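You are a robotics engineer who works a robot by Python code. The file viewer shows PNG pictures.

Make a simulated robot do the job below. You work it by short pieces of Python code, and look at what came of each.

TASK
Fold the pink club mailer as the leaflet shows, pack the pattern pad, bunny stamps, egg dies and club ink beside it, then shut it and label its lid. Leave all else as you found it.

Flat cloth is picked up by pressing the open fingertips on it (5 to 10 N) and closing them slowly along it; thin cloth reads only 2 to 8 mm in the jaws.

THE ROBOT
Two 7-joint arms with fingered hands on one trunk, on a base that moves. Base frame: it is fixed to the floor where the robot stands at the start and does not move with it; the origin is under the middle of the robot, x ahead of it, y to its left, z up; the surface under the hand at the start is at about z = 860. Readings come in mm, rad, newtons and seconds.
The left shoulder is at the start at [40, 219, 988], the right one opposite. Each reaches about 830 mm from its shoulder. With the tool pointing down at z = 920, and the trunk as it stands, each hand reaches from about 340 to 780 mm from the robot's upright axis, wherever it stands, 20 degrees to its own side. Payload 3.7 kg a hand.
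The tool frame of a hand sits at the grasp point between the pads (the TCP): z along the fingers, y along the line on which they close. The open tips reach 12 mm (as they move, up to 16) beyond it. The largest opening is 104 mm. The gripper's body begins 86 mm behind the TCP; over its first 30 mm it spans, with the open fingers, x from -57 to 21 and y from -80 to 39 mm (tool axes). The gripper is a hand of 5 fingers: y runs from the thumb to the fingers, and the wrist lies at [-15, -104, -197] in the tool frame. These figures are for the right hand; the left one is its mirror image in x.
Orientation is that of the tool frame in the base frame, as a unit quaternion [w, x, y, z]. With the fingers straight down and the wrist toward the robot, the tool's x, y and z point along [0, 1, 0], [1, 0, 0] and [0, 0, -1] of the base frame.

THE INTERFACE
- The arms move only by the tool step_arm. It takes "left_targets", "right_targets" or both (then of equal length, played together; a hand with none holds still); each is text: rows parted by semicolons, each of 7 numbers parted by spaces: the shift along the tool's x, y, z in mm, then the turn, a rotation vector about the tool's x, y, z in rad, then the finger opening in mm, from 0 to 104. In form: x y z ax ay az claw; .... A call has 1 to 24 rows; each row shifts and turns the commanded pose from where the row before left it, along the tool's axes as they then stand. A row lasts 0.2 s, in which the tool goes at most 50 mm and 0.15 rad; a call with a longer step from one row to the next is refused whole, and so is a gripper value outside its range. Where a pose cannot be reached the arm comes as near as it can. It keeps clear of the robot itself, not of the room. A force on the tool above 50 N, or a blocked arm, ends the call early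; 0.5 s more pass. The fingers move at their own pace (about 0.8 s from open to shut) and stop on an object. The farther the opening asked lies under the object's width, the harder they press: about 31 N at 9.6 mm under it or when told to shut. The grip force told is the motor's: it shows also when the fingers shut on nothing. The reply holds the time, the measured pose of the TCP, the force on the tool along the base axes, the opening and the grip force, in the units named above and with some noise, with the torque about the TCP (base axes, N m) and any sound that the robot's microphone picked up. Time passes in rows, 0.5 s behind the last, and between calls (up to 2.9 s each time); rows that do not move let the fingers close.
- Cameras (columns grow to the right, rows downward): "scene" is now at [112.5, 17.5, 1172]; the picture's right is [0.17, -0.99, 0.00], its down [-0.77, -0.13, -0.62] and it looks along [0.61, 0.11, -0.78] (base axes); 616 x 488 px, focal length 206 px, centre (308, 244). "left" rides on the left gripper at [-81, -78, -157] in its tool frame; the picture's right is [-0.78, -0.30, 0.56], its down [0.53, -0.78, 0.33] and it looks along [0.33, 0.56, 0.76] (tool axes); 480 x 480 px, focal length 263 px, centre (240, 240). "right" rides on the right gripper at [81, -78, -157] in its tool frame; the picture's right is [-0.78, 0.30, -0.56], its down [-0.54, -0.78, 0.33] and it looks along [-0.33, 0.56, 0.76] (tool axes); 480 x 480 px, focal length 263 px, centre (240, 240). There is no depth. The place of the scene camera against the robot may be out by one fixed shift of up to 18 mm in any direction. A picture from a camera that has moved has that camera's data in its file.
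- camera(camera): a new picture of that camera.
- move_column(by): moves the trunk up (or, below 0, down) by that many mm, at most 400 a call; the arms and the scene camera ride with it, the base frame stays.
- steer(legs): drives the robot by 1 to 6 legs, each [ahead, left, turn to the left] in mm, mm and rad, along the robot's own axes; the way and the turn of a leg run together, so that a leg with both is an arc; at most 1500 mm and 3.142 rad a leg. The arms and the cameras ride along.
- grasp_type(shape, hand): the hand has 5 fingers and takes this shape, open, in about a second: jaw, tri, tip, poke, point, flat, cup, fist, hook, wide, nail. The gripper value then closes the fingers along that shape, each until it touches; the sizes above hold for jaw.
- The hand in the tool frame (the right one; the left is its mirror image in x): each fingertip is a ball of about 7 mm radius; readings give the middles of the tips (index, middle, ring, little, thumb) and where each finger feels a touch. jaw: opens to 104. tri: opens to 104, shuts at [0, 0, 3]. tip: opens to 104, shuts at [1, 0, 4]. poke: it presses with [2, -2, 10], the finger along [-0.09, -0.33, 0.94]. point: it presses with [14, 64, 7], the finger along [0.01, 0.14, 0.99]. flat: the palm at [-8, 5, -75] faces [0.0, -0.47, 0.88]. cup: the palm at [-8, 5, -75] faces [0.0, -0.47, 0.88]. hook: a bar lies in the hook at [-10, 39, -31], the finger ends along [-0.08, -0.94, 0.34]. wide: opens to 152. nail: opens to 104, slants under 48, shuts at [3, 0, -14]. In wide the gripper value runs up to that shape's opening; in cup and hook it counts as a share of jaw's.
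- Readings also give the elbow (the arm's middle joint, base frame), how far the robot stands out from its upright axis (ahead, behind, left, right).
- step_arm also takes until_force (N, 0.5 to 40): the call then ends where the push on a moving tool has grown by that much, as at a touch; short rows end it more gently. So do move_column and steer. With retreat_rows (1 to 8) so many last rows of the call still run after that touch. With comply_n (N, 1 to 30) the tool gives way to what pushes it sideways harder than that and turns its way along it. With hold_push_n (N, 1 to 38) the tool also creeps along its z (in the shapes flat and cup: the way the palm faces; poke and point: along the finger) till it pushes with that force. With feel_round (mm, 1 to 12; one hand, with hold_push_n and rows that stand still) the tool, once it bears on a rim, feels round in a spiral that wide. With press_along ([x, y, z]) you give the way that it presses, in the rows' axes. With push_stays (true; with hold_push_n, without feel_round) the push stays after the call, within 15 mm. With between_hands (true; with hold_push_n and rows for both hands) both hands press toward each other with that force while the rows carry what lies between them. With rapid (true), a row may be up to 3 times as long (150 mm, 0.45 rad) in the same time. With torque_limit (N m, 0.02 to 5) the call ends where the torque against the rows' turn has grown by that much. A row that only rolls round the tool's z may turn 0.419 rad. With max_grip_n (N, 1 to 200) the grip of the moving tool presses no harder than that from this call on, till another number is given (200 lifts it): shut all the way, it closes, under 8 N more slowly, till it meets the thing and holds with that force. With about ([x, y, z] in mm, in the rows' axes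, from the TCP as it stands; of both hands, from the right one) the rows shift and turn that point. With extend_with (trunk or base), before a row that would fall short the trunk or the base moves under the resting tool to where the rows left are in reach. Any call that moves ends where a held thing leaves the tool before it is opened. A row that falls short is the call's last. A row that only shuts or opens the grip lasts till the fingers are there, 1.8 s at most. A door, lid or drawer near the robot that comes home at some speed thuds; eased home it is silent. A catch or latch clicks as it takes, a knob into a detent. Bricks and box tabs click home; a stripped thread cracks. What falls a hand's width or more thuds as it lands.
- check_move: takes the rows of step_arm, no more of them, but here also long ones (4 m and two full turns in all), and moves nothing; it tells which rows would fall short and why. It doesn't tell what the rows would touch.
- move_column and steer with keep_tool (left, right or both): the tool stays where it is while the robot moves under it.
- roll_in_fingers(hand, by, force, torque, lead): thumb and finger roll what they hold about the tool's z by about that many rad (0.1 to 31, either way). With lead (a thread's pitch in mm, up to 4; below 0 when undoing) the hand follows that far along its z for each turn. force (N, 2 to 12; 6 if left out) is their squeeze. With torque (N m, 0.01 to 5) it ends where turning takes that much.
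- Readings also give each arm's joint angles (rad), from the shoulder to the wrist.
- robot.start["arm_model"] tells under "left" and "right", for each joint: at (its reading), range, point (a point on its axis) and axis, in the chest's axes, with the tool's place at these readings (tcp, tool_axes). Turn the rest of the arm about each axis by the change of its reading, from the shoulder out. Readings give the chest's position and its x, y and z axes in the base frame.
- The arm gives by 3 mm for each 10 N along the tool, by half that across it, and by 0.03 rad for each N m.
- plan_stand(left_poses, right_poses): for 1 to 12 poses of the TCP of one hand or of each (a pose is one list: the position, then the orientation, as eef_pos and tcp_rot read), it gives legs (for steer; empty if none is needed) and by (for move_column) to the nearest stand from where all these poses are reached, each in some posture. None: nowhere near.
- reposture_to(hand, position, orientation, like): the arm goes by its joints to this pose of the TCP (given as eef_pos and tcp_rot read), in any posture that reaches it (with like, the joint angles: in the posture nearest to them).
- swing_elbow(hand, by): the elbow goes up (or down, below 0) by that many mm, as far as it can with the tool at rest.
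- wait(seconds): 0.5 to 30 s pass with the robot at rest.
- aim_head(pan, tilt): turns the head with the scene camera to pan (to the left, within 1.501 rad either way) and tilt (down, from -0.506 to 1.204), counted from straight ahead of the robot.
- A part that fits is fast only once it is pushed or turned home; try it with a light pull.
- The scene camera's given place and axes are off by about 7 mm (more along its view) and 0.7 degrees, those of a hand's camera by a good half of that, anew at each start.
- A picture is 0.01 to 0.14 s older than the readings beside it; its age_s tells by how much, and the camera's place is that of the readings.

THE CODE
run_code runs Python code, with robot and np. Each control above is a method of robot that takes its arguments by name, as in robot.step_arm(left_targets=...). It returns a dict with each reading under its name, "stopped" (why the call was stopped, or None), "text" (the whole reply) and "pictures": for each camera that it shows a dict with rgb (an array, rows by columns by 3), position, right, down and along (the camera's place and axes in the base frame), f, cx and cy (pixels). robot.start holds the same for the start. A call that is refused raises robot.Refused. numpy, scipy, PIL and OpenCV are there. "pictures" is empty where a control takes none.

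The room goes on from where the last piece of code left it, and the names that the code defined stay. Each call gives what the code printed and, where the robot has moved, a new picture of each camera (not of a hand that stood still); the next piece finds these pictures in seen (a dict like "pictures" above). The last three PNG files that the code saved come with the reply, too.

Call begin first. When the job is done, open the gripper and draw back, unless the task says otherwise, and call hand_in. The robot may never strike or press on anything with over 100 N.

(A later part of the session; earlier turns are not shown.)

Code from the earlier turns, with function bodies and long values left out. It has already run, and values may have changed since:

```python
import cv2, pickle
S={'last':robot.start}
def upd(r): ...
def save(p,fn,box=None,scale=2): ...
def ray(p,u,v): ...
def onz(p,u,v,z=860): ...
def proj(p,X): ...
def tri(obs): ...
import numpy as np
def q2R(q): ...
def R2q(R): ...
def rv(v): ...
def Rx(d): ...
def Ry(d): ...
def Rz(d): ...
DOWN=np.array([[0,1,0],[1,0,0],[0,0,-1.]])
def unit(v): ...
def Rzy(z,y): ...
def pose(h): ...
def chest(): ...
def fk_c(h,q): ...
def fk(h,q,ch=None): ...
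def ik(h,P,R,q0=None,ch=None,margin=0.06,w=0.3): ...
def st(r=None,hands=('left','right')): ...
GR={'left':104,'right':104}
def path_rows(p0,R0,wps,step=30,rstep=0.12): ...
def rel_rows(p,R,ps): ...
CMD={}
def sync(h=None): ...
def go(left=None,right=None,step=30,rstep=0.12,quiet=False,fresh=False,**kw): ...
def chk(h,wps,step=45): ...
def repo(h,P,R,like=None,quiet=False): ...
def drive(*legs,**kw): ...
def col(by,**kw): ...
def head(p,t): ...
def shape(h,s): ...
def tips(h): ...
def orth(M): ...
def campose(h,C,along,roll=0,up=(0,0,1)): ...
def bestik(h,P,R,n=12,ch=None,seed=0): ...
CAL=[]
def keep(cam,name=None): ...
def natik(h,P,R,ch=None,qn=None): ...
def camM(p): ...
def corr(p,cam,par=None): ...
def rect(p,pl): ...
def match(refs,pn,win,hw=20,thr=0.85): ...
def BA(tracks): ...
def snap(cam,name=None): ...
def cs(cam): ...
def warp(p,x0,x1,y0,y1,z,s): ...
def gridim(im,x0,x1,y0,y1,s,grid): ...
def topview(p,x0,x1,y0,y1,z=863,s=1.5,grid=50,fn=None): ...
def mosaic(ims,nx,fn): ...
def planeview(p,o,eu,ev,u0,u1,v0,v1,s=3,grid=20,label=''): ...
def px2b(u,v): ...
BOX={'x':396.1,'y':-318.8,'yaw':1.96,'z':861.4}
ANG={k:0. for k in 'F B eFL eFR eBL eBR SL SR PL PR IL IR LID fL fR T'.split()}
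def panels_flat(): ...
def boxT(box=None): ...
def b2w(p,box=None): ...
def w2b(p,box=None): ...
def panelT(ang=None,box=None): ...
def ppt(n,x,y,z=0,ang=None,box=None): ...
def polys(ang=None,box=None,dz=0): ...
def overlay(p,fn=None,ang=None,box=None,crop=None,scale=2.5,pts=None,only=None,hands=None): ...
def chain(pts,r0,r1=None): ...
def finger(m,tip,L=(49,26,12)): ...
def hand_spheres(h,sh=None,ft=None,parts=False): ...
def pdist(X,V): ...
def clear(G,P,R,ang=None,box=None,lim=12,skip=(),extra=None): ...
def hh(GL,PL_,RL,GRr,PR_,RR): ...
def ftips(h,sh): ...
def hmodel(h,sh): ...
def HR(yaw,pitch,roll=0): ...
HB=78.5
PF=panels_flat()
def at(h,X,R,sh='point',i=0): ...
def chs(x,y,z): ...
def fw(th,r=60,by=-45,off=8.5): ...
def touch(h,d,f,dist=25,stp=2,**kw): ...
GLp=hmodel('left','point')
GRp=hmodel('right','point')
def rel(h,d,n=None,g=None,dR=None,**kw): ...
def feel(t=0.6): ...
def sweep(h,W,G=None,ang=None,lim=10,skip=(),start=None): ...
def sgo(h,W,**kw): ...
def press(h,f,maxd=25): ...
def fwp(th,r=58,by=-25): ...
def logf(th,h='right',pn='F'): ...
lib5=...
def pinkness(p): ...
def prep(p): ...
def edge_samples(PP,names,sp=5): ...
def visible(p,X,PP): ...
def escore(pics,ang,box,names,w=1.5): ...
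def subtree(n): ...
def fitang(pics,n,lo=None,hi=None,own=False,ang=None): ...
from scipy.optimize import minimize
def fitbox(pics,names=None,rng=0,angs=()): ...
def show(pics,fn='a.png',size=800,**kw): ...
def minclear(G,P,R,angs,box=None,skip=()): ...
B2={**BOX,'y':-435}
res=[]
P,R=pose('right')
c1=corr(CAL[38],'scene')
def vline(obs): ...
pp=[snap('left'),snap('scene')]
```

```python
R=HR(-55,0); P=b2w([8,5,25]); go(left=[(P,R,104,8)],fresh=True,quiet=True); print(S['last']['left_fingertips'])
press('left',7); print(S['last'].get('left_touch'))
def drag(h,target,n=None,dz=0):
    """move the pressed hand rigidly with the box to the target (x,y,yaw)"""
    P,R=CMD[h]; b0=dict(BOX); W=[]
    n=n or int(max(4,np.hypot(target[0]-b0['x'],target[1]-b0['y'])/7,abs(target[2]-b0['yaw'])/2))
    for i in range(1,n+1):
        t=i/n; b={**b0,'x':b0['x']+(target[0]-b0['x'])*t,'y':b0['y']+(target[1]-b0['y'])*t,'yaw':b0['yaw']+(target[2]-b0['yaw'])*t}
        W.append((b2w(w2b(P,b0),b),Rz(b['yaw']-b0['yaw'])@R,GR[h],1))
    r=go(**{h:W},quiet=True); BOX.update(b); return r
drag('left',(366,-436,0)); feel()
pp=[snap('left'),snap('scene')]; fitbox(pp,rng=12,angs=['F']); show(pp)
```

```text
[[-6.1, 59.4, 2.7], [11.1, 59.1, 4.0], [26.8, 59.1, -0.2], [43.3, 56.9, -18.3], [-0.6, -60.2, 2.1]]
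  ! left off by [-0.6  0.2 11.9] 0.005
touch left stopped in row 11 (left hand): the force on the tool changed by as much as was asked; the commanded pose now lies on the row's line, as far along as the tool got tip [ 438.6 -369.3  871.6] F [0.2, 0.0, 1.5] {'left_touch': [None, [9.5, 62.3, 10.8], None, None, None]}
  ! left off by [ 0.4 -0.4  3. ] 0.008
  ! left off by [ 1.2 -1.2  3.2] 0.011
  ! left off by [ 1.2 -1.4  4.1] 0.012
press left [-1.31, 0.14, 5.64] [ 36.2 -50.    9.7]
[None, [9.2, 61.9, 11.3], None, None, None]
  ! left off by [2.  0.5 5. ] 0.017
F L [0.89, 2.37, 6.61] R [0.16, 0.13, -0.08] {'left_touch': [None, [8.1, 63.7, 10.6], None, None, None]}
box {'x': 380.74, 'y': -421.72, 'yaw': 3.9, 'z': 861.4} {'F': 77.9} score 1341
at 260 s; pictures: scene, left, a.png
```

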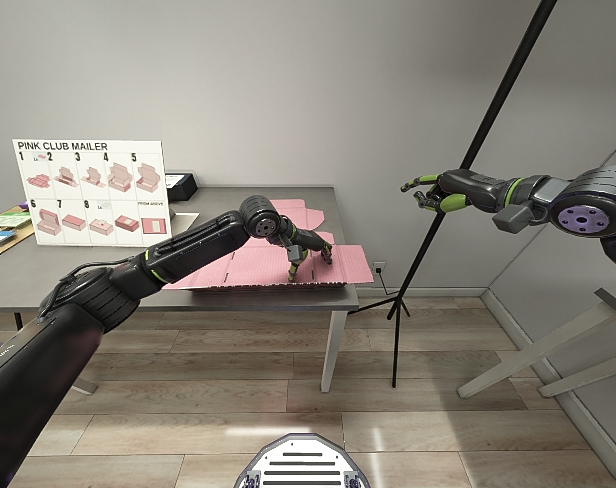

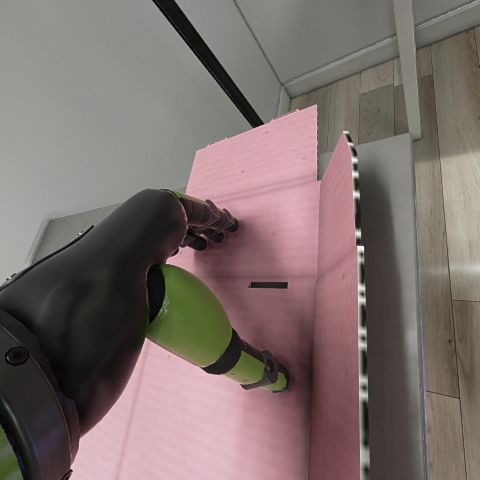

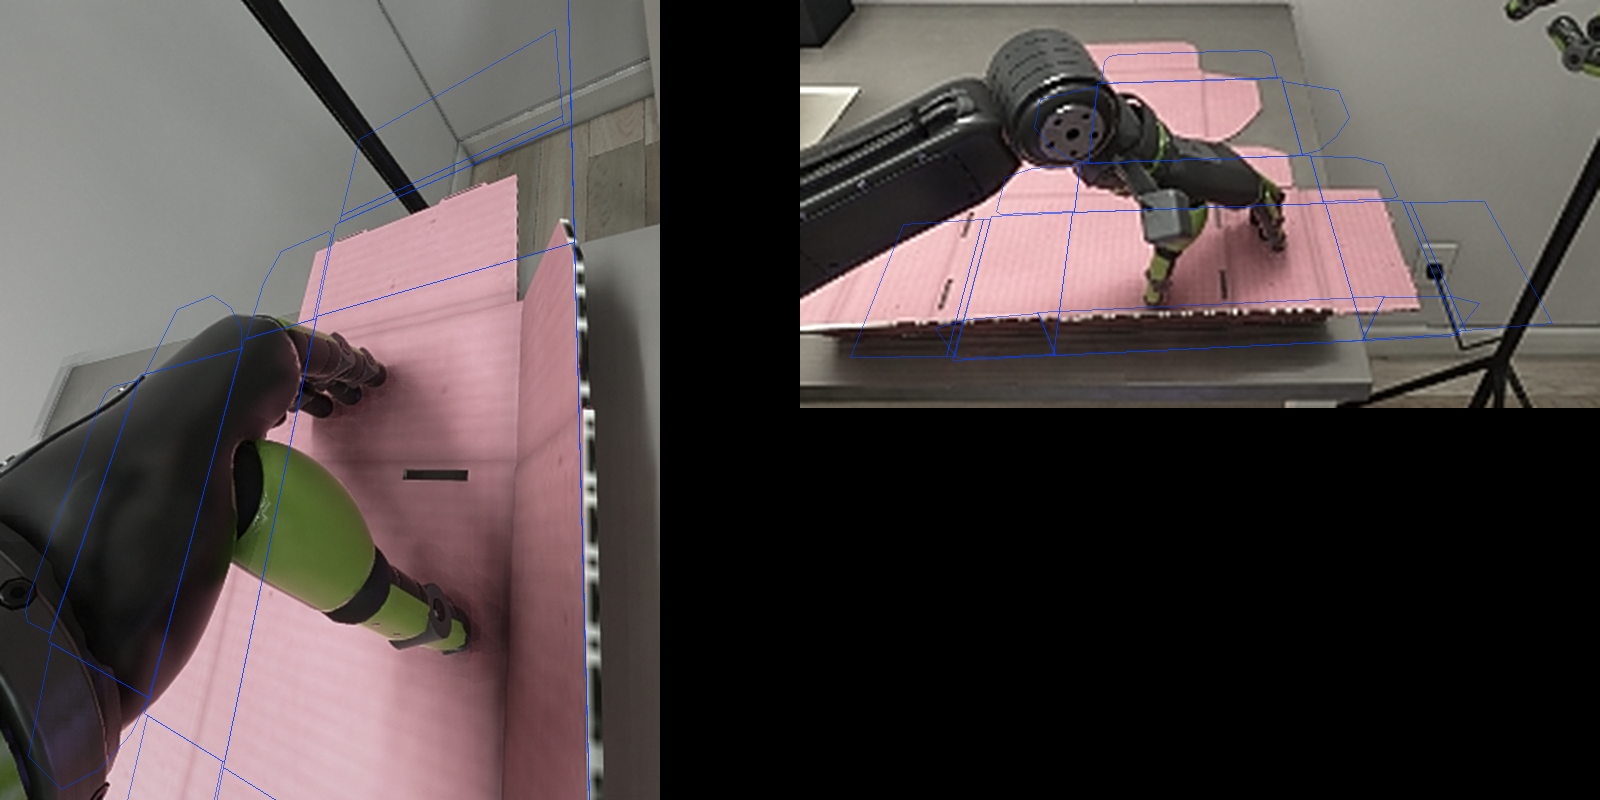

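```python
rel('left',[0,0,70],quiet=True); BOX.update(x=400.8,y=-322.8,yaw=3.05); ANG['F']=59
go(left=[(b2w([-10,70,110]),HR(-65,12),104)],fresh=True,quiet=True)
shape('left','flat'); upd(robot.wait(seconds=0.5)); print(S['last']['left_fingertips'])
pp=[snap('left'),snap('scene')]; fitbox(pp,angs=['F'])
R=HR(-70,15,0); P,R=at('left',b2w([25,-10,22]),R,'flat',1); print(natik('left',P,R),clear(hand_spheres('left'),P-[0,0,14],R))
go(left=[(P,R,104)],fresh=True,quiet=True)
press('left',6); print(S['last'].get('left_touch'))
drag('left',(BOX['x']-6,BOX['y']-20,BOX['yaw'])); feel()
pp=[snap('left'),snap('scene')]; fitbox(pp,rng=24,angs=['F']); show(pp)
```

```text
left flat [[-10.7, 92.9, -19.3], [9.4, 103.5, -16.5], [31.9, 92.4, -17.1], [53.5, 71.6, -30.5], [-47.2, 51.5, -44.7]] 0.1 None
[[-10.7, 92.9, -19.3], [11.6, 106.4, -17.9], [32.6, 98.4, -23.6], [54.0, 72.4, -31.3], [-41.8, 57.4, -46.7]]
box {'x': 401.71, 'y': -322.19, 'yaw': 3.04, 'z': 861.4} {'F': 57.4} score 15968
(array([ 0.773,  0.713, -0.59 ,  1.553,  1.591, -1.221, -0.792]), 0.0, 0.0, 0.79) {'index-base': 4.9, 'index-table': 7.8, 'middle-base': 7.0, 'middle-table': 9.9, 'ring-base': 10.4, 'little-base': 11.2}
touch left None tip [ 405.  -331.3  868.5] F [-0.6, 1.2, 1.5] {'left_touch': [[-11.0, 92.8, -16.3], [12.0, 105.3, -13.9], None, None, None]}
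  ! left off by [ 1.  -1.7  2.5] 0.011
  ! left off by [ 1.2 -1.9  3.8] 0.016
  ! left off by [ 1.4 -0.7  4.7] 0.019
press left [0.55, 0.05, 3.71] [  2.9 -11.8  10.1]
[None, [10.2, 104.7, -16.0], [33.7, 96.3, -18.4], None, None]
  ! left off by [ 2.6 -0.7  3.3] 0.027
F L [1.36, 1.57, 5.7] R [0.03, 0.17, 0.27] {'left_touch': [None, [10.7, 105.4, -15.3], None, None, None]}
box {'x': 399.27, 'y': -329.25, 'yaw': 3.14, 'z': 861.4} {'F': 57.4} score 12595
at 279 s; pictures: scene, left, a.png
```

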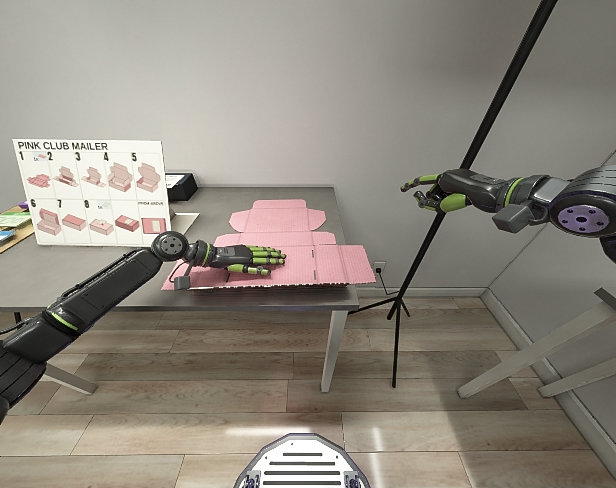

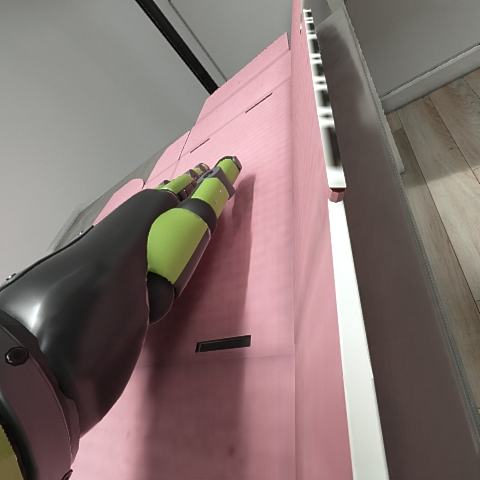

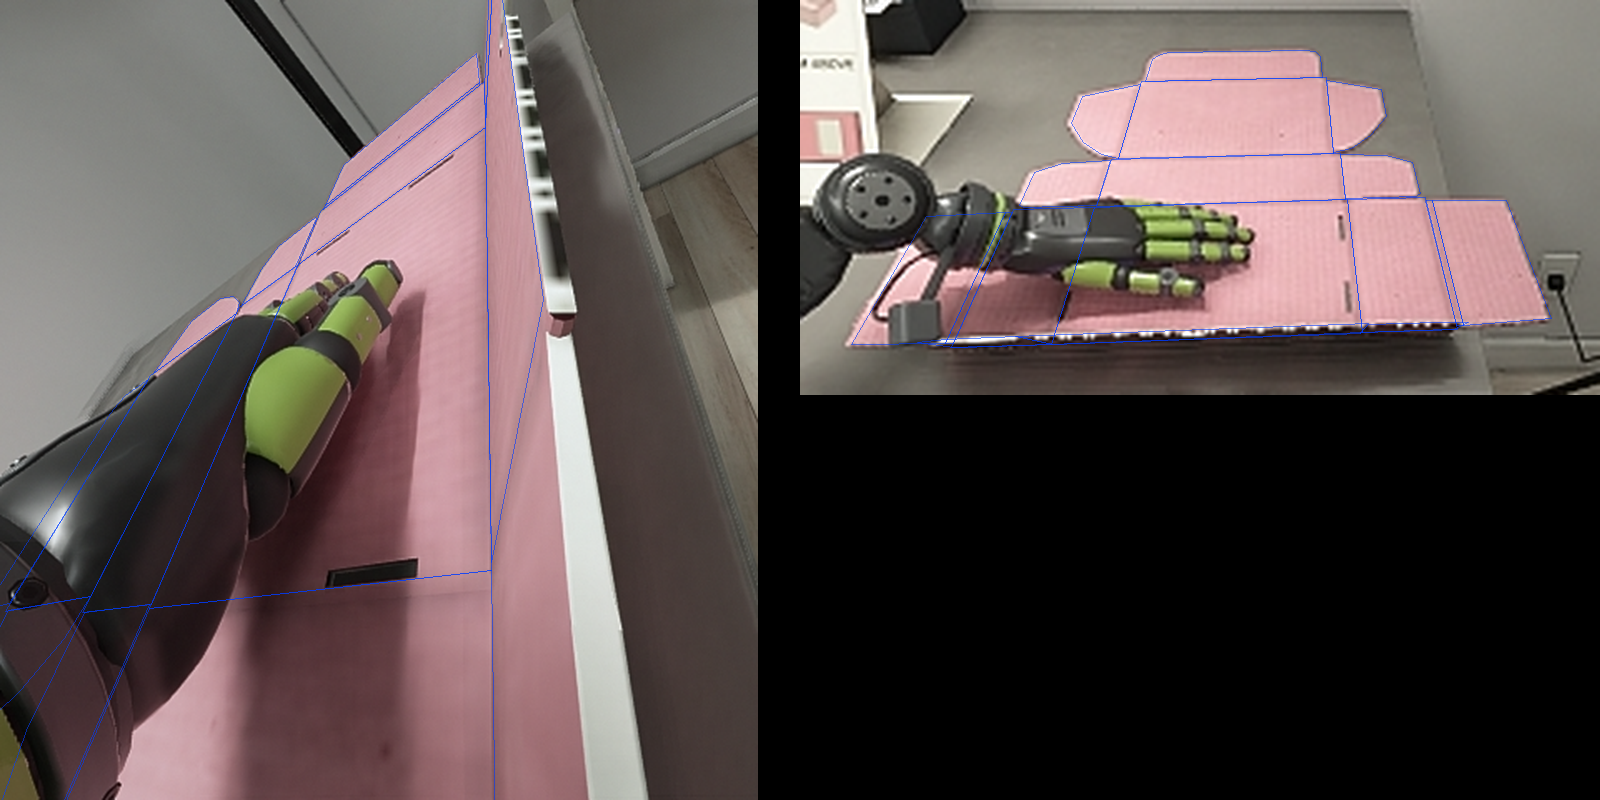

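```python
sync('left'); rel('left',[0,0,90],quiet=True)
go(left=[([300,-130,1080],HR(-45,10),104)],fresh=True,quiet=True)
shape('right','jaw')
pp=[snap('left'),snap('scene')]; fitbox(pp,angs=['F'])
def wallgrip(by,r=52):
    th=ANG['F']; return ppt('F',-(HB+r),by,0), Rz(BOX['yaw'])@HR(0,90-th)
P,R=wallgrip(-45); print(P,natik('right',P,R),natik('right',P+[-33,-107,0],R))
W=[(P-R[:,2]*70+[20,-60,30],R,50),(P-R[:,2]*50,R,50)]
print(chk('right',W+[(P,R,50),(P+[-33,-107,0],R,0)]))
```

```text
right jaw [[6.2, 58.7, 3.4], [-11.4, 54.8, 4.5], [-28.8, 53.9, 1.5], [-42.8, 47.1, -14.8], [2.1, -50.8, 4.3]] 98.6 None
box {'x': 398.27, 'y': -327.19, 'yaw': 3.12, 'z': 861.4} {'F': 57.7} score 15206
[ 294.59  -377.908  905.354] (array([ 0.366, -0.066, -0.938,  2.205, -0.643, -1.609,  0.639]), 0.0, 0.0, 0.31) (array([ 0.109,  0.028, -0.686,  2.493, -0.57 , -1.509,  0.391]), 10.8, 0.03, 0.02)
right hand would fall short: row 4 (row 4: joint 4 at its end (1 is at the shoulder); short by 13.0 mm and 0.0 rad; the last pose is in reach with the trunk moved by 50.0 mm; with extend_with the robot looks for a place from which the rows are in reach)
right fingertips at the last pose, as now bent (base frame): [[313.0, -477.0, 935.0], [312.0, -494.0, 932.0], [310.0, -511.0, 934.0], [296.0, -527.0, 944.0], [221.0, -486.0, 876.0]]
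at 284 s; pictures: scene, left
```

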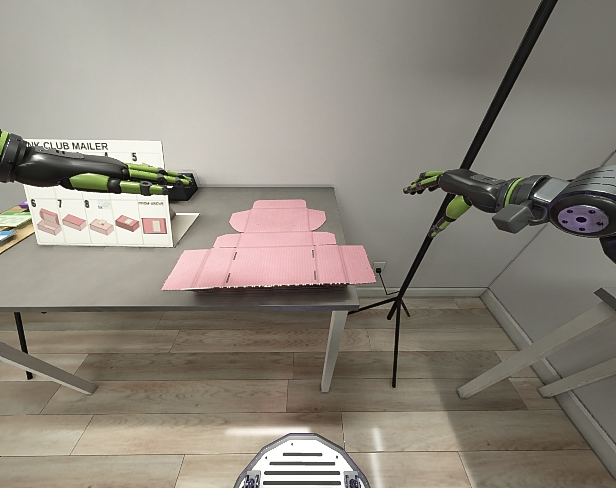

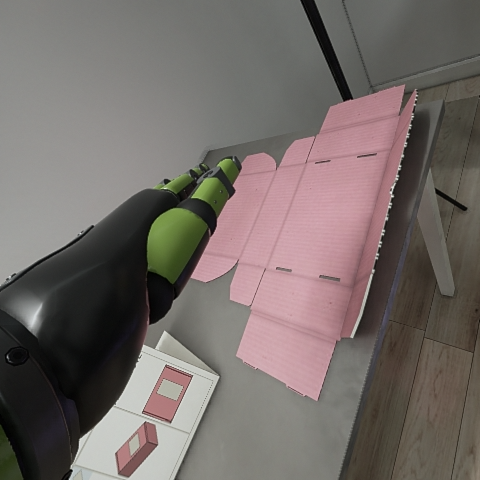

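```python
drive([-60,0,0]); col(25)
pp=[snap('left'),snap('scene')]; fitbox(pp,angs=['F'])
P,R=wallgrip(-45)
W=[(P-R[:,2]*70+[30,-70,40],R,45),(P-R[:,2]*45,R,45)]
print(chk('right',W+[(P,R,50),(P+[-33,-107,0],R,0)]))
sgo('right',W,fresh=True,quiet=True)
go(right=[(P,R,45,5)],fresh=True,quiet=True); print(pose('right')[0]-P)
go(right=[(P,R,0,6)],max_grip_n=6); feel()
pp=[snap('left'),snap('scene')]; fitbox(pp,angs=['F']); show(pp)
```

```text
base [-197.7, -410.9, 0.001] None
chest [-196.4, -410.9, 1115.3] None
box {'x': 397.25, 'y': -327.13, 'yaw': 2.96, 'z': 861.4} {'F': 58.5} score 12267
every row is in reach
right fingertips at the last pose, as now bent (base frame): [[313.0, -476.0, 934.0], [314.0, -493.0, 934.0], [314.0, -510.0, 938.0], [302.0, -526.0, 954.0], [212.0, -488.0, 873.0]]
  ! right off by [ 0.4 -0.8  2.9] 0.009
[ 0.355 -0.773  2.863]
t 294.7 stopped: None
  right [294.1, -378.3, 908.6] z [ 0.52  0.02 -0.85] y [0.85 0.05 0.52] F [0.1, 0.1, 0.4] w 0.5 g 6.0 jaw
     q [1.014, 0.255, -1.384, 2.039, -0.126, -1.714, 1.342] elb [112.6, -691.2, 958.1]
  * left_mean force [0.0, -0.13, -0.09]
  * right_mean force [-0.11, 0.03, -0.05]
  * right_touch [[5.4, -1.2, 4.1], None, [-27.1, -1.7, 1.0], [-42.8, -2.0, -11.0], [0.3, -4.0, 1.7]]
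  * right joints allow a turn about the tool's z of [0.873, -4.712]
  ! right off by [ 0.1 -0.8  2.9] 0.01
F L [0.19, -0.34, -0.01] R [0.16, 0.31, -0.23] {'right_touch': [[6.0, -1.6, 4.6], None, [-27.0, -1.0, 0.6], [-43.9, -1.7, -10.6], [0.1, -3.9, 1.4]]}
box {'x': 398.48, 'y': -326.82, 'yaw': 2.96, 'z': 861.4} {'F': 55.7} score 10910
at 295 s; pictures: scene, right, left, a.png
```

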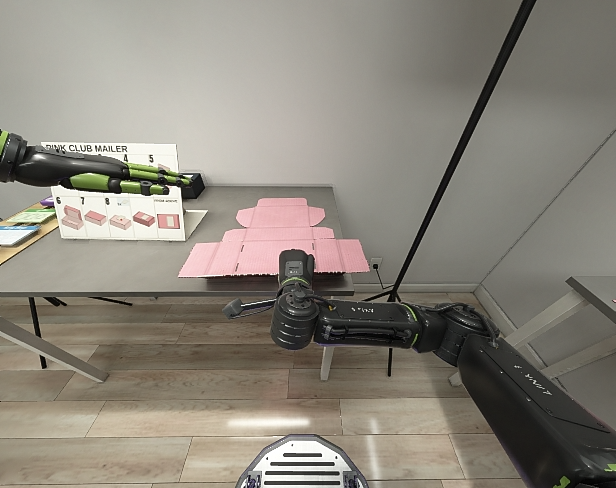

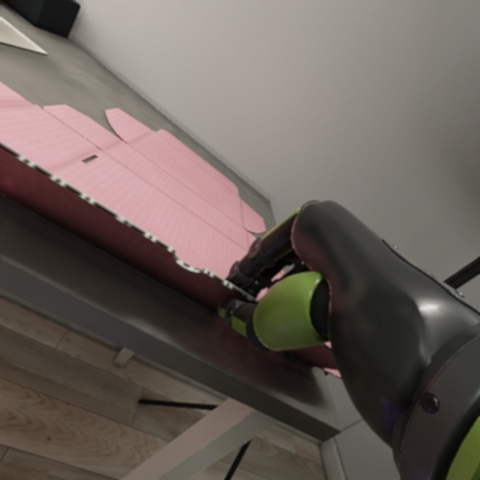

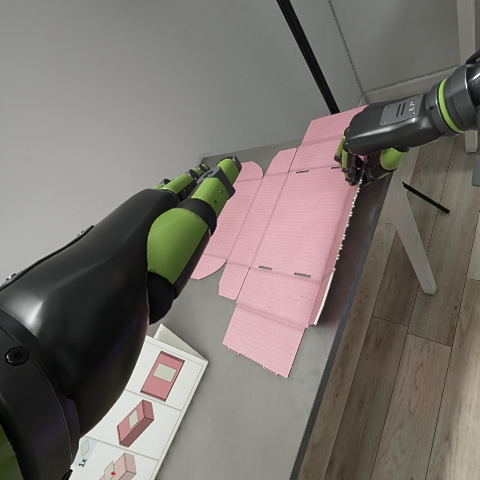

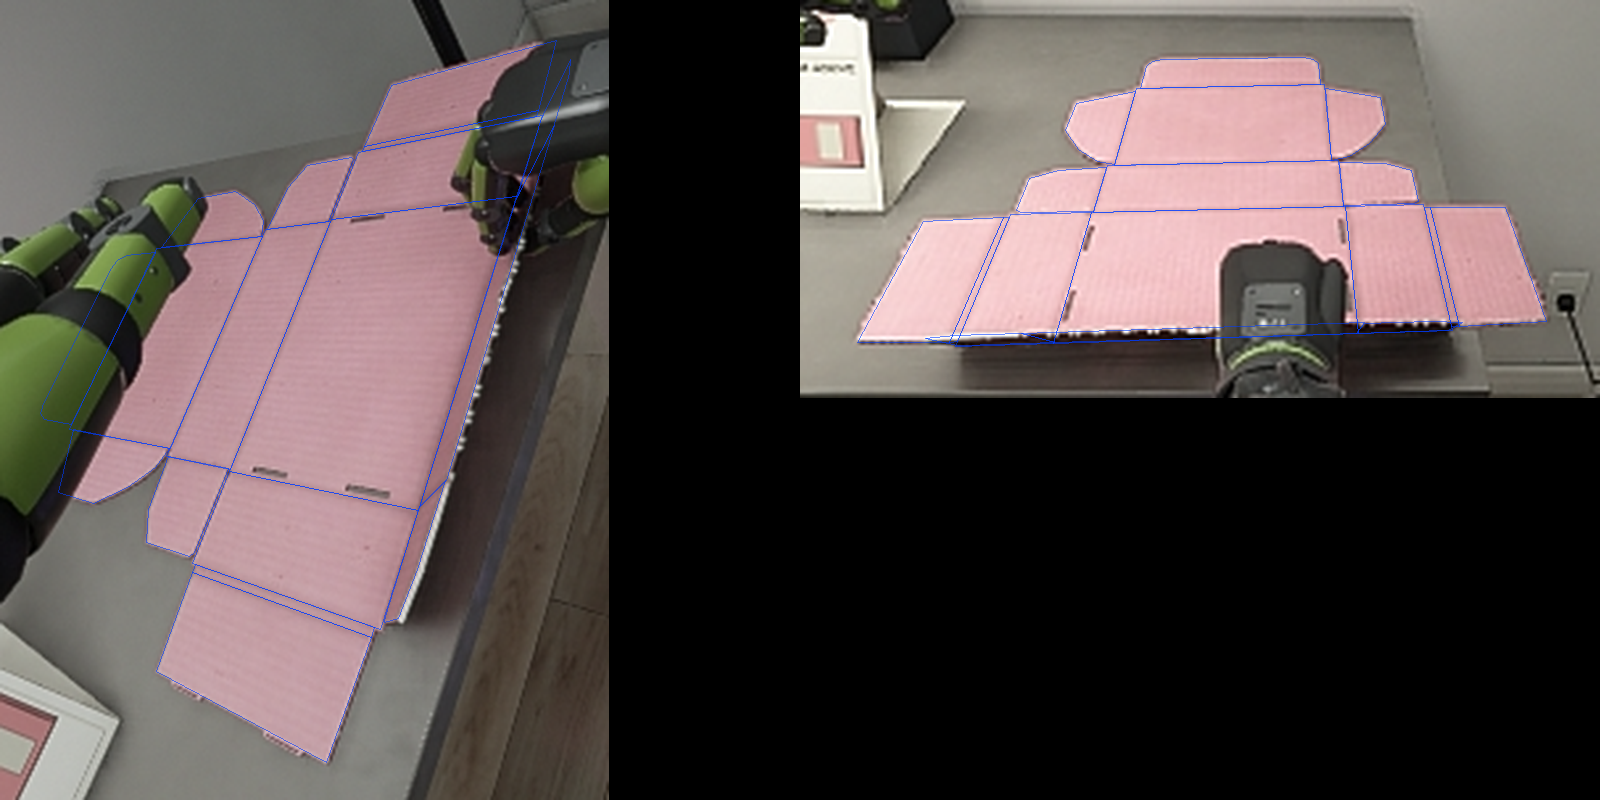

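```python
drag('right',(366,-436,0)); feel()
pp=[snap('left'),snap('scene')]; fitbox(pp,rng=12,angs=['F']); show(pp)
```

```text
! right off by [-1.  -2.2  3.9] 0.006
F L [-0.02, 0.2, -0.1] R [-0.28, 0.24, 0.54] {'right_touch': [[6.2, -1.0, 4.1], None, [-27.2, -0.9, -0.2], [-42.5, -1.9, -10.9], [-0.1, -3.7, 2.7]]}
box {'x': 365.15, 'y': -436.1, 'yaw': 0.63, 'z': 861.4} {'F': 55.6} score 13596
at 300 s; pictures: scene, right, a.png
```

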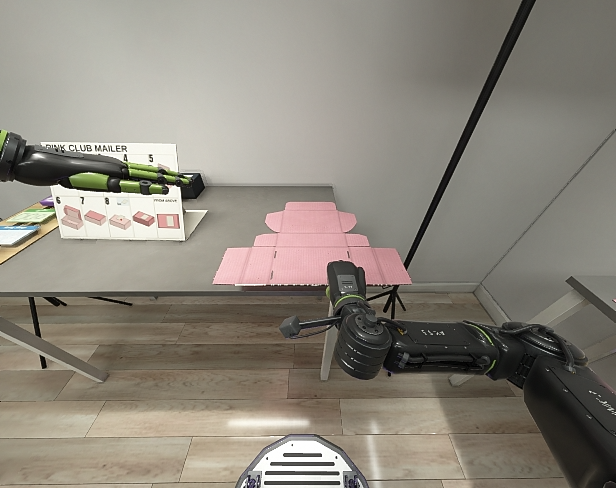

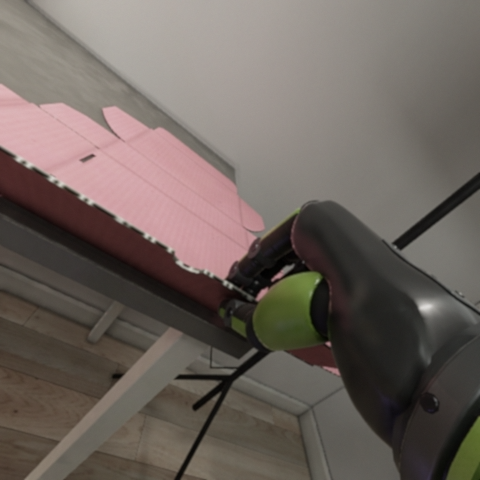

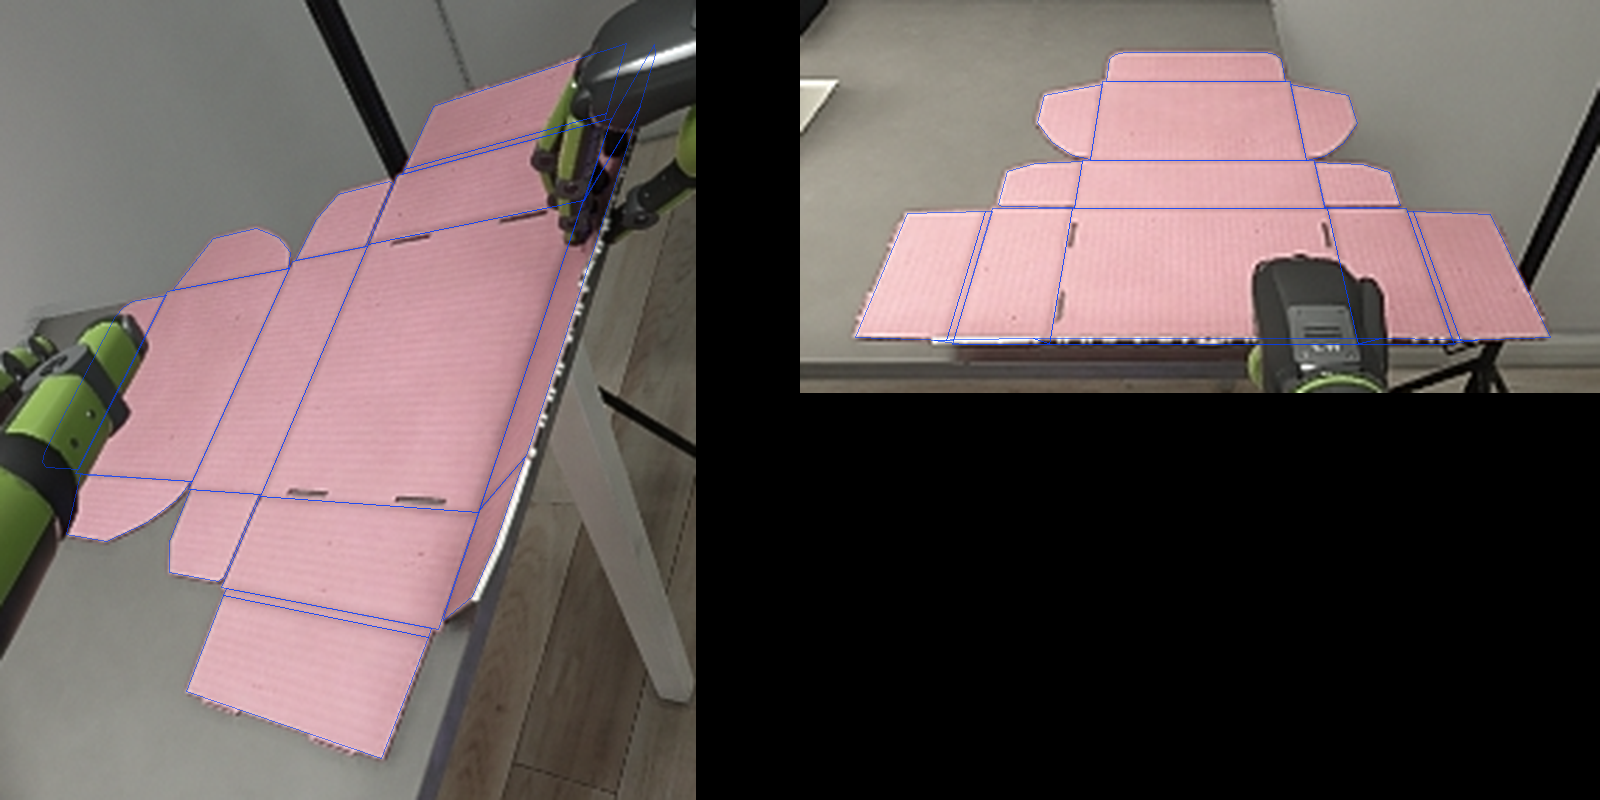

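```python
P,R=CMD['right']; go(right=[(P,R,45,4),(P-R[:,2]*55,R,45),([300,-620,1060],HR(15,25),45)],quiet=True)
shape('right','point'); shape('left','point')
PL_,RL=at('left',b2w([2,-45,8]),HR(-25,5,-20))
def bwp(th,r=98,by=-124,off=8):
    X=ppt('B',HB+r,by,-off,{'B':th}); t=np.clip(th/70,0,1)
    return at('right',X,HR(72+22*t,66-30*np.clip(th/90,0,1)))
POLE=np.array([616,-890.])
for c in (chs(-110,-450,1100),chs(-60,-470,1100)):
    print(natik('left',PL_,RL,c))
    for th in(-8,0,15,30,60,90,122):
        P,R=bwp(th); q=natik('right',P,R,c); pts=fk('right',q[0],c)[2]
        print(th,np.round(P),q,clear(GRp,P,R,{'B':max(th,0)},lim=8),hh(GLp,PL_,RL,GRp,P,R),'pole',round(np.linalg.norm(pts[3:,:2]-POLE,axis=1).min()),np.round(pts[3]))
```

```text
! right off by [-3.  -2.7  4.6] 0.01
right point [[14.7, 67.6, -2.5], [-9.7, -8.4, -51.5], [-24.5, -10.4, -59.6], [-35.7, -11.1, -59.8], [19.2, 31.9, -25.5]] 0.3 None
left point [[-13.9, 63.3, -0.1], [8.7, -7.5, -54.9], [25.4, -10.6, -55.2], [36.1, -9.5, -61.1], [-17.8, 31.4, -26.7]] 0.1 None
(array([ 0.897,  0.632, -1.053,  2.133,  0.777, -1.189,  0.997]), 0.0, 0.0, 0.38)
-8 [ 546. -587.  782.] (array([ 1.022,  0.261, -1.371,  0.133,  0.159,  1.403,  1.008]), 25.4, 0.141, 0.1) {'index-fR': 7.3} 178.0 pole 198 [ 196. -733.  942.]
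0 [ 548. -587.  795.] (array([ 1.041,  0.263, -1.36 ,  0.133,  0.144,  1.41 ,  1.029]), 23.2, 0.129, 0.1) {'index-LID': 7.6, 'index-fR': -6.2} 178.2 pole 193 [ 199. -734.  947.]
15 [ 548. -591.  824.] (array([ 1.072,  0.243, -0.416,  0.134,  2.22 , -1.474, -1.958]), 21.3, 0.119, 0.1) {'index-LID': 7.6, 'index-fR': -8.3} 176.6 pole 171 [ 209. -739.  969.]
30 [ 542. -595.  851.] (array([ 1.147,  0.255, -0.417,  0.134,  2.101, -1.537, -1.878]), 18.9, 0.106, 0.1) {'index-LID': 7.6, 'index-fR': -8.8} 172.0 pole 154 [ 218. -743.  990.]
60 [ 516. -602.  897.] (array([ 1.292,  0.28 , -0.754,  0.136,  2.216, -1.681, -1.784]), 12.4, 0.068, 0.1) {'index-LID': 7.6, 'index-fR': -9.2} 153.8 pole 133 [ 229. -745. 1030.]
90 [ 471. -609.  922.] (array([ 1.441,  0.533, -1.608,  0.623, -0.273,  1.507,  1.434]), 0.0, 0.0, 0.5) {'index-LID': 7.6, 'index-fR': -0.5, 'thumb-fR': 6.0} 127.6 pole 142 [ 209. -814. 1063.]
122 [ 417. -610.  911.] (array([ 1.389,  0.774, -1.558,  1.081, -0.328,  1.296,  1.484]), 0.0, 0.0, 0.71) {'index-LID': 7.6, 'index-fR': -0.5, 'thumb-fR': 6.6} 97.4 pole 188 [ 165. -878. 1057.]
(array([ 0.844,  0.745, -1.064,  2.33 ,  0.731, -1.215,  1.091]), 0.0, 0.0, 0.18)
-8 [ 546. -587.  782.] (array([ 0.965,  0.245, -1.153,  0.141, -0.053,  1.509,  0.998]), 5.1, 0.028, 0.11) {'index-fR': 7.3} 178.0 pole 160 [ 240. -749.  930.]
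0 [ 548. -587.  795.] (array([ 0.995,  0.254, -1.32 ,  0.149,  0.11 ,  1.513,  1.007]), 2.7, 0.015, 0.11) {'index-LID': 7.6, 'index-fR': -6.2} 178.2 pole 155 [ 243. -751.  935.]
15 [ 548. -591.  824.] (array([ 1.071,  0.307, -1.337,  0.228,  0.001,  1.505,  1.111]), 0.2, 0.001, 0.19) {'index-LID': 7.6, 'index-fR': -8.3} 176.6 pole 131 [ 251. -768.  957.]
30 [ 542. -595.  851.] (array([ 1.141,  0.419, -1.403,  0.438, -0.053,  1.435,  1.202]), 0.0, 0.0, 0.4) {'index-LID': 7.6, 'index-fR': -8.8} 172.0 pole 117 [ 251. -801.  980.]
60 [ 516. -602.  897.] (array([ 1.3  ,  0.55 , -1.513,  0.697, -0.175,  1.412,  1.357]), 0.0, 0.0, 0.6) {'index-LID': 7.6, 'index-fR': -9.2} 153.8 pole 110 [ 249. -839. 1027.]
90 [ 471. -609.  922.] (array([ 1.411,  0.748, -1.561,  1.105, -0.329,  1.253,  1.519]), 0.0, 0.0, 0.75) {'index-LID': 7.6, 'index-fR': -0.5, 'thumb-fR': 6.0} 127.6 pole 142 [ 221. -892. 1062.]
122 [ 417. -610.  911.] (array([ 1.355,  0.914, -1.536,  1.407, -0.365,  1.117,  1.542]), 0.0, 0.0, 0.89) {'index-LID': 7.6, 'index-fR': -0.5, 'thumb-fR': 6.6} 97.4 pole 188 [ 183. -930. 1056.]
at 306 s; pictures: scene, right
```

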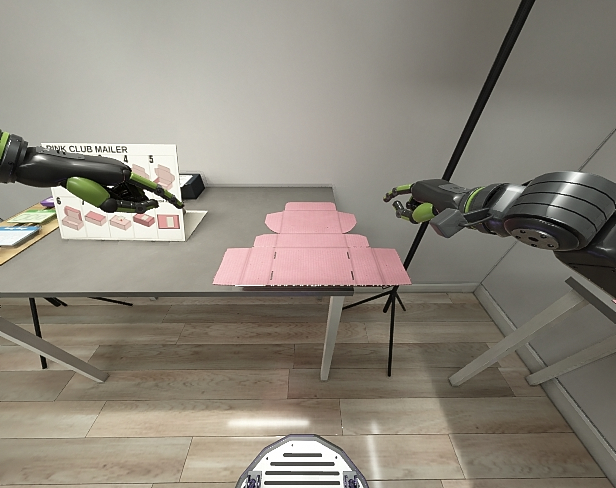

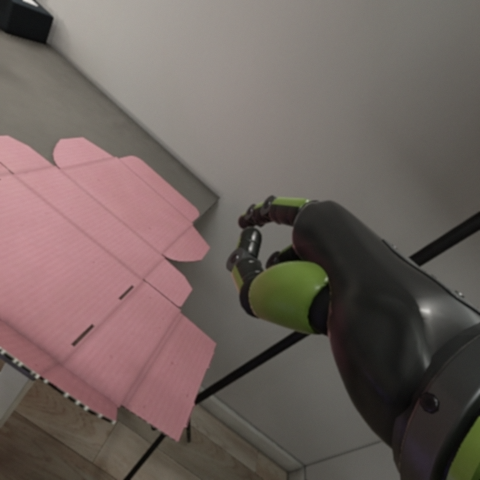

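```python
def bwp(th,r=92,by=-124,off=8):
    X=ppt('B',HB+r,by,-off,{'B':th})
    return at('right',X,HR(np.interp(th,[0,30,70],[66,80,92]),np.interp(th,[0,30,60,90,122],[82,82,68,45,35])))
for c in (chs(-55,-450,1010),chs(-40,-430,1030)):
    q=natik('left',PL_,RL,c); print(q,np.round(fk('left',q[0],c)[2][3:6]))
    for th in(-8,0,15,30,45,60,90,122):
        P,R=bwp(th); q=natik('right',P,R,c); pts=fk('right',q[0],c)[2]
        print(th,np.round(P),q,clear(GRp,P,R,{'B':max(th,0)},lim=6),'pole',round(np.linalg.norm(pts[3:,:2]-POLE,axis=1).min()),np.round(pts[3]))
```

```text
(array([ 1.271,  0.701, -1.173,  2.357,  0.983, -1.302,  1.297]), 0.0, 0.0, 0.16) [[ 229.  -42.  944.]
 [ 246. -132.  971.]
 [ 238. -322. 1030.]]
-8 [ 544. -572.  778.] (array([ 0.843,  0.468, -1.06 ,  0.699,  0.192,  1.307,  0.918]), 0.0, 0.0, 0.66) {} pole 187 [ 207. -798.  824.]
0 [ 546. -572.  791.] (array([ 0.851,  0.493, -1.06 ,  0.754,  0.2  ,  1.268,  0.927]), 0.0, 0.0, 0.72) {'index-eBR': 5.6, 'index-fR': -1.9} pole 186 [ 206. -805.  828.]
15 [ 547. -570.  815.] (array([ 0.947,  0.447, -1.093,  0.623,  0.152,  1.399,  1.058]), 0.0, 0.0, 0.59) {'index-fR': -2.6} pole 163 [ 227. -792.  847.]
30 [ 541. -569.  838.] (array([ 1.025,  0.4  , -1.107,  0.506,  0.106,  1.531,  1.174]), 0.0, 0.0, 0.47) {'index-fR': -2.5} pole 148 [ 244. -777.  863.]
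45 [ 528. -576.  860.] (array([ 1.094,  0.521, -1.202,  0.684,  0.076,  1.458,  1.26 ]), 0.0, 0.0, 0.55) {'index-fR': -3.2} pole 134 [ 240. -812.  886.]
60 [ 512. -582.  878.] (array([ 1.181,  0.608, -1.288,  0.805,  0.027,  1.434,  1.346]), 0.0, 0.0, 0.57) {'index-fR': -2.7, 'thumb-eBR': 5.4} pole 126 [ 237. -836.  913.]
90 [ 469. -603.  908.] (array([ 1.447,  0.841, -1.479,  1.179, -0.214,  1.268,  1.583]), 0.0, 0.0, 0.74) {'index-fR': -0.5, 'thumb-eBR': -4.4} pole 145 [ 208. -894.  984.]
122 [ 419. -611.  907.] (array([ 0.906,  0.712, -0.437,  1.479,  2.1  , -1.506, -0.993]), 0.0, 0.0, 0.5) {'index-fR': -0.5} pole 193 [ 188. -871.  873.]
(array([ 1.249,  0.635, -1.248,  2.383,  0.87 , -1.324,  1.385]), 0.0, 0.0, 0.13) [[ 253.  -39.  953.]
 [ 262. -132.  977.]
 [ 238. -322. 1030.]]
-8 [ 544. -572.  778.] (array([ 0.799,  0.487, -1.04 ,  0.672,  0.179,  1.372,  0.911]), 0.0, 0.0, 0.63) {} pole 187 [ 212. -784.  837.]
0 [ 546. -572.  791.] (array([ 0.805,  0.516, -1.042,  0.734,  0.189,  1.33 ,  0.919]), 0.0, 0.0, 0.68) {'index-eBR': 5.6, 'index-fR': -1.9} pole 186 [ 211. -792.  841.]
15 [ 547. -570.  815.] (array([ 0.899,  0.476, -1.07 ,  0.616,  0.138,  1.453,  1.047]), 0.0, 0.0, 0.55) {'index-fR': -2.6} pole 163 [ 232. -780.  858.]
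30 [ 541. -569.  838.] (array([ 0.975,  0.437, -1.084,  0.517,  0.093,  1.575,  1.159]), 0.0, 0.0, 0.43) {'index-fR': -2.5} pole 148 [ 248. -769.  873.]
45 [ 528. -576.  860.] (array([ 1.041,  0.565, -1.184,  0.706,  0.069,  1.495,  1.237]), 0.0, 0.0, 0.51) {'index-fR': -3.2} pole 134 [ 242. -805.  897.]
60 [ 512. -582.  878.] (array([ 1.129,  0.659, -1.275,  0.835,  0.024,  1.465,  1.315]), 0.0, 0.0, 0.54) {'index-fR': -2.7, 'thumb-eBR': 5.4} pole 126 [ 238. -829.  923.]
90 [ 469. -603.  908.] (array([ 1.392,  0.904, -1.462,  1.222, -0.22 ,  1.285,  1.543]), 0.0, 0.0, 0.72) {'index-fR': -0.5, 'thumb-eBR': -4.4} pole 145 [ 207. -888.  995.]
122 [ 419. -611.  907.] (array([ 0.814,  0.765, -0.393,  1.518,  2.125, -1.516, -1.039]), 0.0, 0.0, 0.49) {'index-fR': -0.5} pole 193 [ 181. -865.  883.]
at 306 s; pictures: none, as the robot has not moved
```

```python
def goto(x,y,h=0,**kw):
    bx,by,bh=S['last']['robot x, y, heading']; d=Rz(-np.degrees(bh))[:2,:2]@[x-bx,y-by]
    return drive([d[0],d[1],h-bh],**kw)
def trunk(z,**kw): return col(z-S['last']['chest position'][2],**kw)
go(left=[([280,-180,1110],HR(-35,10),0)],right=[([290,-700,1100],HR(40,25),0)],fresh=True,quiet=True)
goto(-55,-450); trunk(1020); head(-0.15,0.8)
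pp=[snap('left'),snap('scene')]; fitbox(pp,angs=['F'])
PL_,RL=at('left',b2w([2,-45,8]),HR(-25,5,-20))
W=[(PL_+[10,10,100],RL,0),(PL_+[0,0,14],RL,0)]
print(sweep('left',W)); sgo('left',W,fresh=True)
```

```text
! left off by [ 0.5 -2.7  0.1] 0.007
base [-50.6, -448.6, -0.005] None
chest [-53.0, -450.7, 1021.6] None
box {'x': 365.3, 'y': -435.78, 'yaw': 0.64, 'z': 861.4} {'F': 55.8} score 16391
{}
t 316.1 stopped: None
  left [315.7, -444.2, 873.2] z [-0.06 -0.34 -0.94] y [ 0.91 -0.4   0.08] F [0.5, -0.6, 0.8] w 0.1 g 0.0 point
     q [1.196, 0.661, -1.073, 2.363, 0.977, -1.382, 1.257] elb [235.6, -51.3, 929.5]
  * left joints allow a turn about the tool's z of [4.014, -1.745]
at 316 s; pictures: scene, right, left
```

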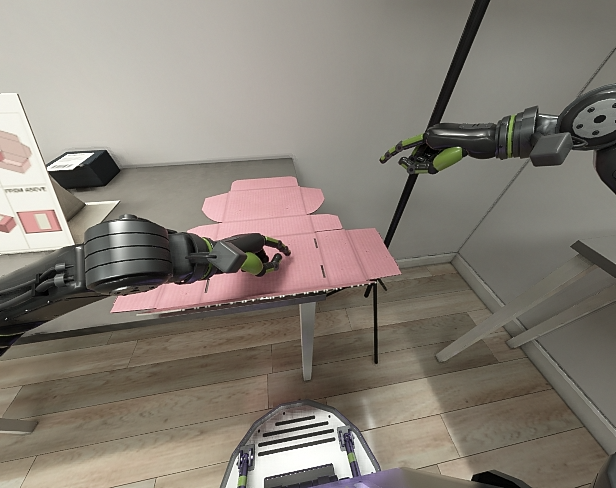

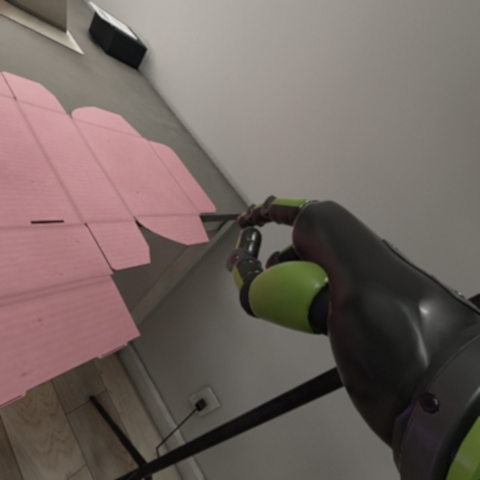

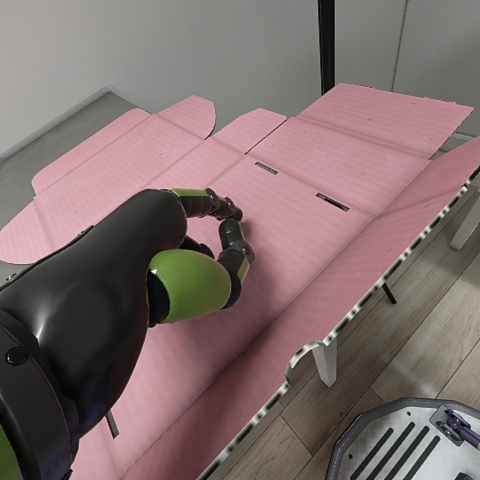

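```python
r=upd(robot.swing_elbow(hand='left',by=50)); print(r['left_elbow']); sync()
press('left',11)
def bwp(th,r=92,by=-124,off=8):
    X=ppt('B',HB+r,by,-off,{'B':th})
    return at('right',X,HR(np.interp(th,[0,30,65],[66,80,98]),np.interp(th,[0,30,60,90,122],[82,82,66,42,35])))
P,R=bwp(0,off=24)
W=[([470,-720,980],HR(45,35),0),([520,-700,850],HR(55,60),0),(P+[-5,-75,-10],R,0),(P,R,0)]
print(sweep('right',W,lim=25)); print(chk('right',W+[bwp(t)+(0,) for t in(0,15,30,45,60,75,90,105,122)]))
for w in W:
    q=natik('right',w[0],w[1]); print(q,np.round(fk('right',q[0])[2][3:]).tolist())
```

```text
[233.6, -30.7, 984.5]
  ! left off by [-0.1  0.6 10.3] 0.005
touch left stopped in row 13 (left hand): the force on the tool changed by as much as was asked; the commanded pose now lies on the row's line, as far along as the tool got tip [ 366.4 -480.7  868. ] F [-0.5, 0.2, 1.1] {'left_touch': [[-12.0, 63.2, 5.2], None, None, None, None]}
  ! left off by [0.8 0.7 3. ] 0.007
  ! left off by [ 0.4 -0.1  3.7] 0.019
  ! left off by [0.1 1.1 5.2] 0.021
  ! left off by [0.3 0.8 5.8] 0.028
press left [-0.95, 0.82, 8.51] [  1.9 -44.1   6.5]
{'index-eBR': 18.6, 'index-fR': 14.5, 'index-B': 23.8, 'index-LID': 20.7, 'index-table': 22.7}
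every row is in reach
right fingertips at the last pose, as now bent (base frame): [[405.0, -560.0, 943.0], [441.0, -645.0, 950.0], [457.0, -648.0, 953.0], [469.0, -649.0, 957.0], [408.0, -601.0, 947.0]]
(array([ 0.717,  0.905, -0.078,  1.795,  1.599, -1.171, -0.361]), 0.0, 0.0, 0.72) [[129.0, -920.0, 883.0], [205.0, -915.0, 942.0], [340.0, -871.0, 1082.0], [377.0, -834.0, 1065.0]]
(array([ 0.933,  1.077, -1.162,  1.358,  0.156,  0.785,  1.127]), 0.0, 0.0, 1.16) [[123.0, -942.0, 926.0], [216.0, -939.0, 901.0], [404.0, -891.0, 858.0], [436.0, -847.0, 865.0]]
(array([ 0.916,  0.375, -1.022,  0.214,  0.126,  1.665,  1.015]), 0.4, 0.002, 0.18) [[230.0, -772.0, 844.0], [301.0, -807.0, 790.0], [469.0, -844.0, 689.0], [489.0, -800.0, 716.0]]
(array([ 0.846,  0.427, -1.062,  0.616,  0.183,  1.354,  0.913]), 0.0, 0.0, 0.58) [[213.0, -787.0, 830.0], [296.0, -793.0, 782.0], [475.0, -769.0, 699.0], [494.0, -725.0, 725.0]]
at 325 s; pictures: scene, left
```

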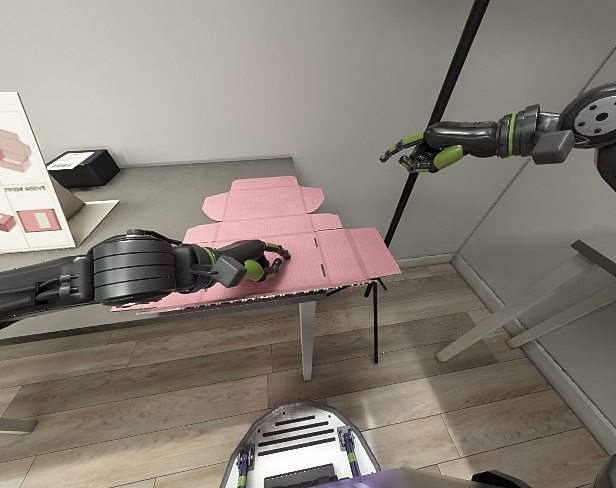

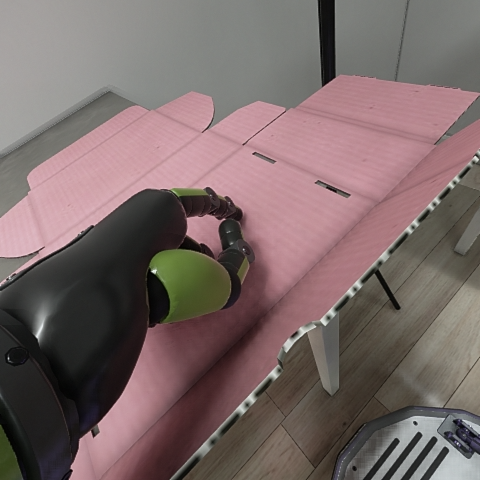

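```python
rel('left',[0,0,-3],2,quiet=True); feel()
go(right=W[:3],fresh=True,quiet=True); go(right=W[3:],fresh=True,step=15); print(w2b(tips('right')[0]))
feel(); pp=[snap('left'),snap('scene'),snap('right')]; show(pp,size=520)
```

```text
! left off by [ 0.5 -0.2  9. ] 0.037
F L [-2.3, 3.04, 13.77] R [-0.06, 0.0, 0.07] {'left_touch': [[-10.6, 68.5, 4.2], None, None, None, None]}
  ! right off by [ 1.9  1.7 -0.3] 0.003
t 331.8 stopped: None
  right [548.9, -572.8, 774.3] z [ 0.4   0.9  -0.14] y [0.06 0.13 0.99] F [-0.9, 0.7, -0.1] w 96.3 g 0.1 point
     q [0.695, 0.216, -0.124, 0.618, 2.395, -1.435, -1.948] elb [199.1, -735.2, 790.9]
  * left_touch [[-11.1, 66.9, 5.0], None, None, None, None]
  * right joints allow a turn about the tool's z of [1.745, -0.175]
  ! right off by [ 2.4 -1.5 -0.4] 0.003
[ 172.844 -125.627  -25.863]
F L [-1.58, 0.12, 14.63] R [0.27, -0.38, 0.09] {'left_touch': [[-10.9, 67.0, 5.4], None, None, None, None]}
at 332 s; pictures: scene, right, a.png
```

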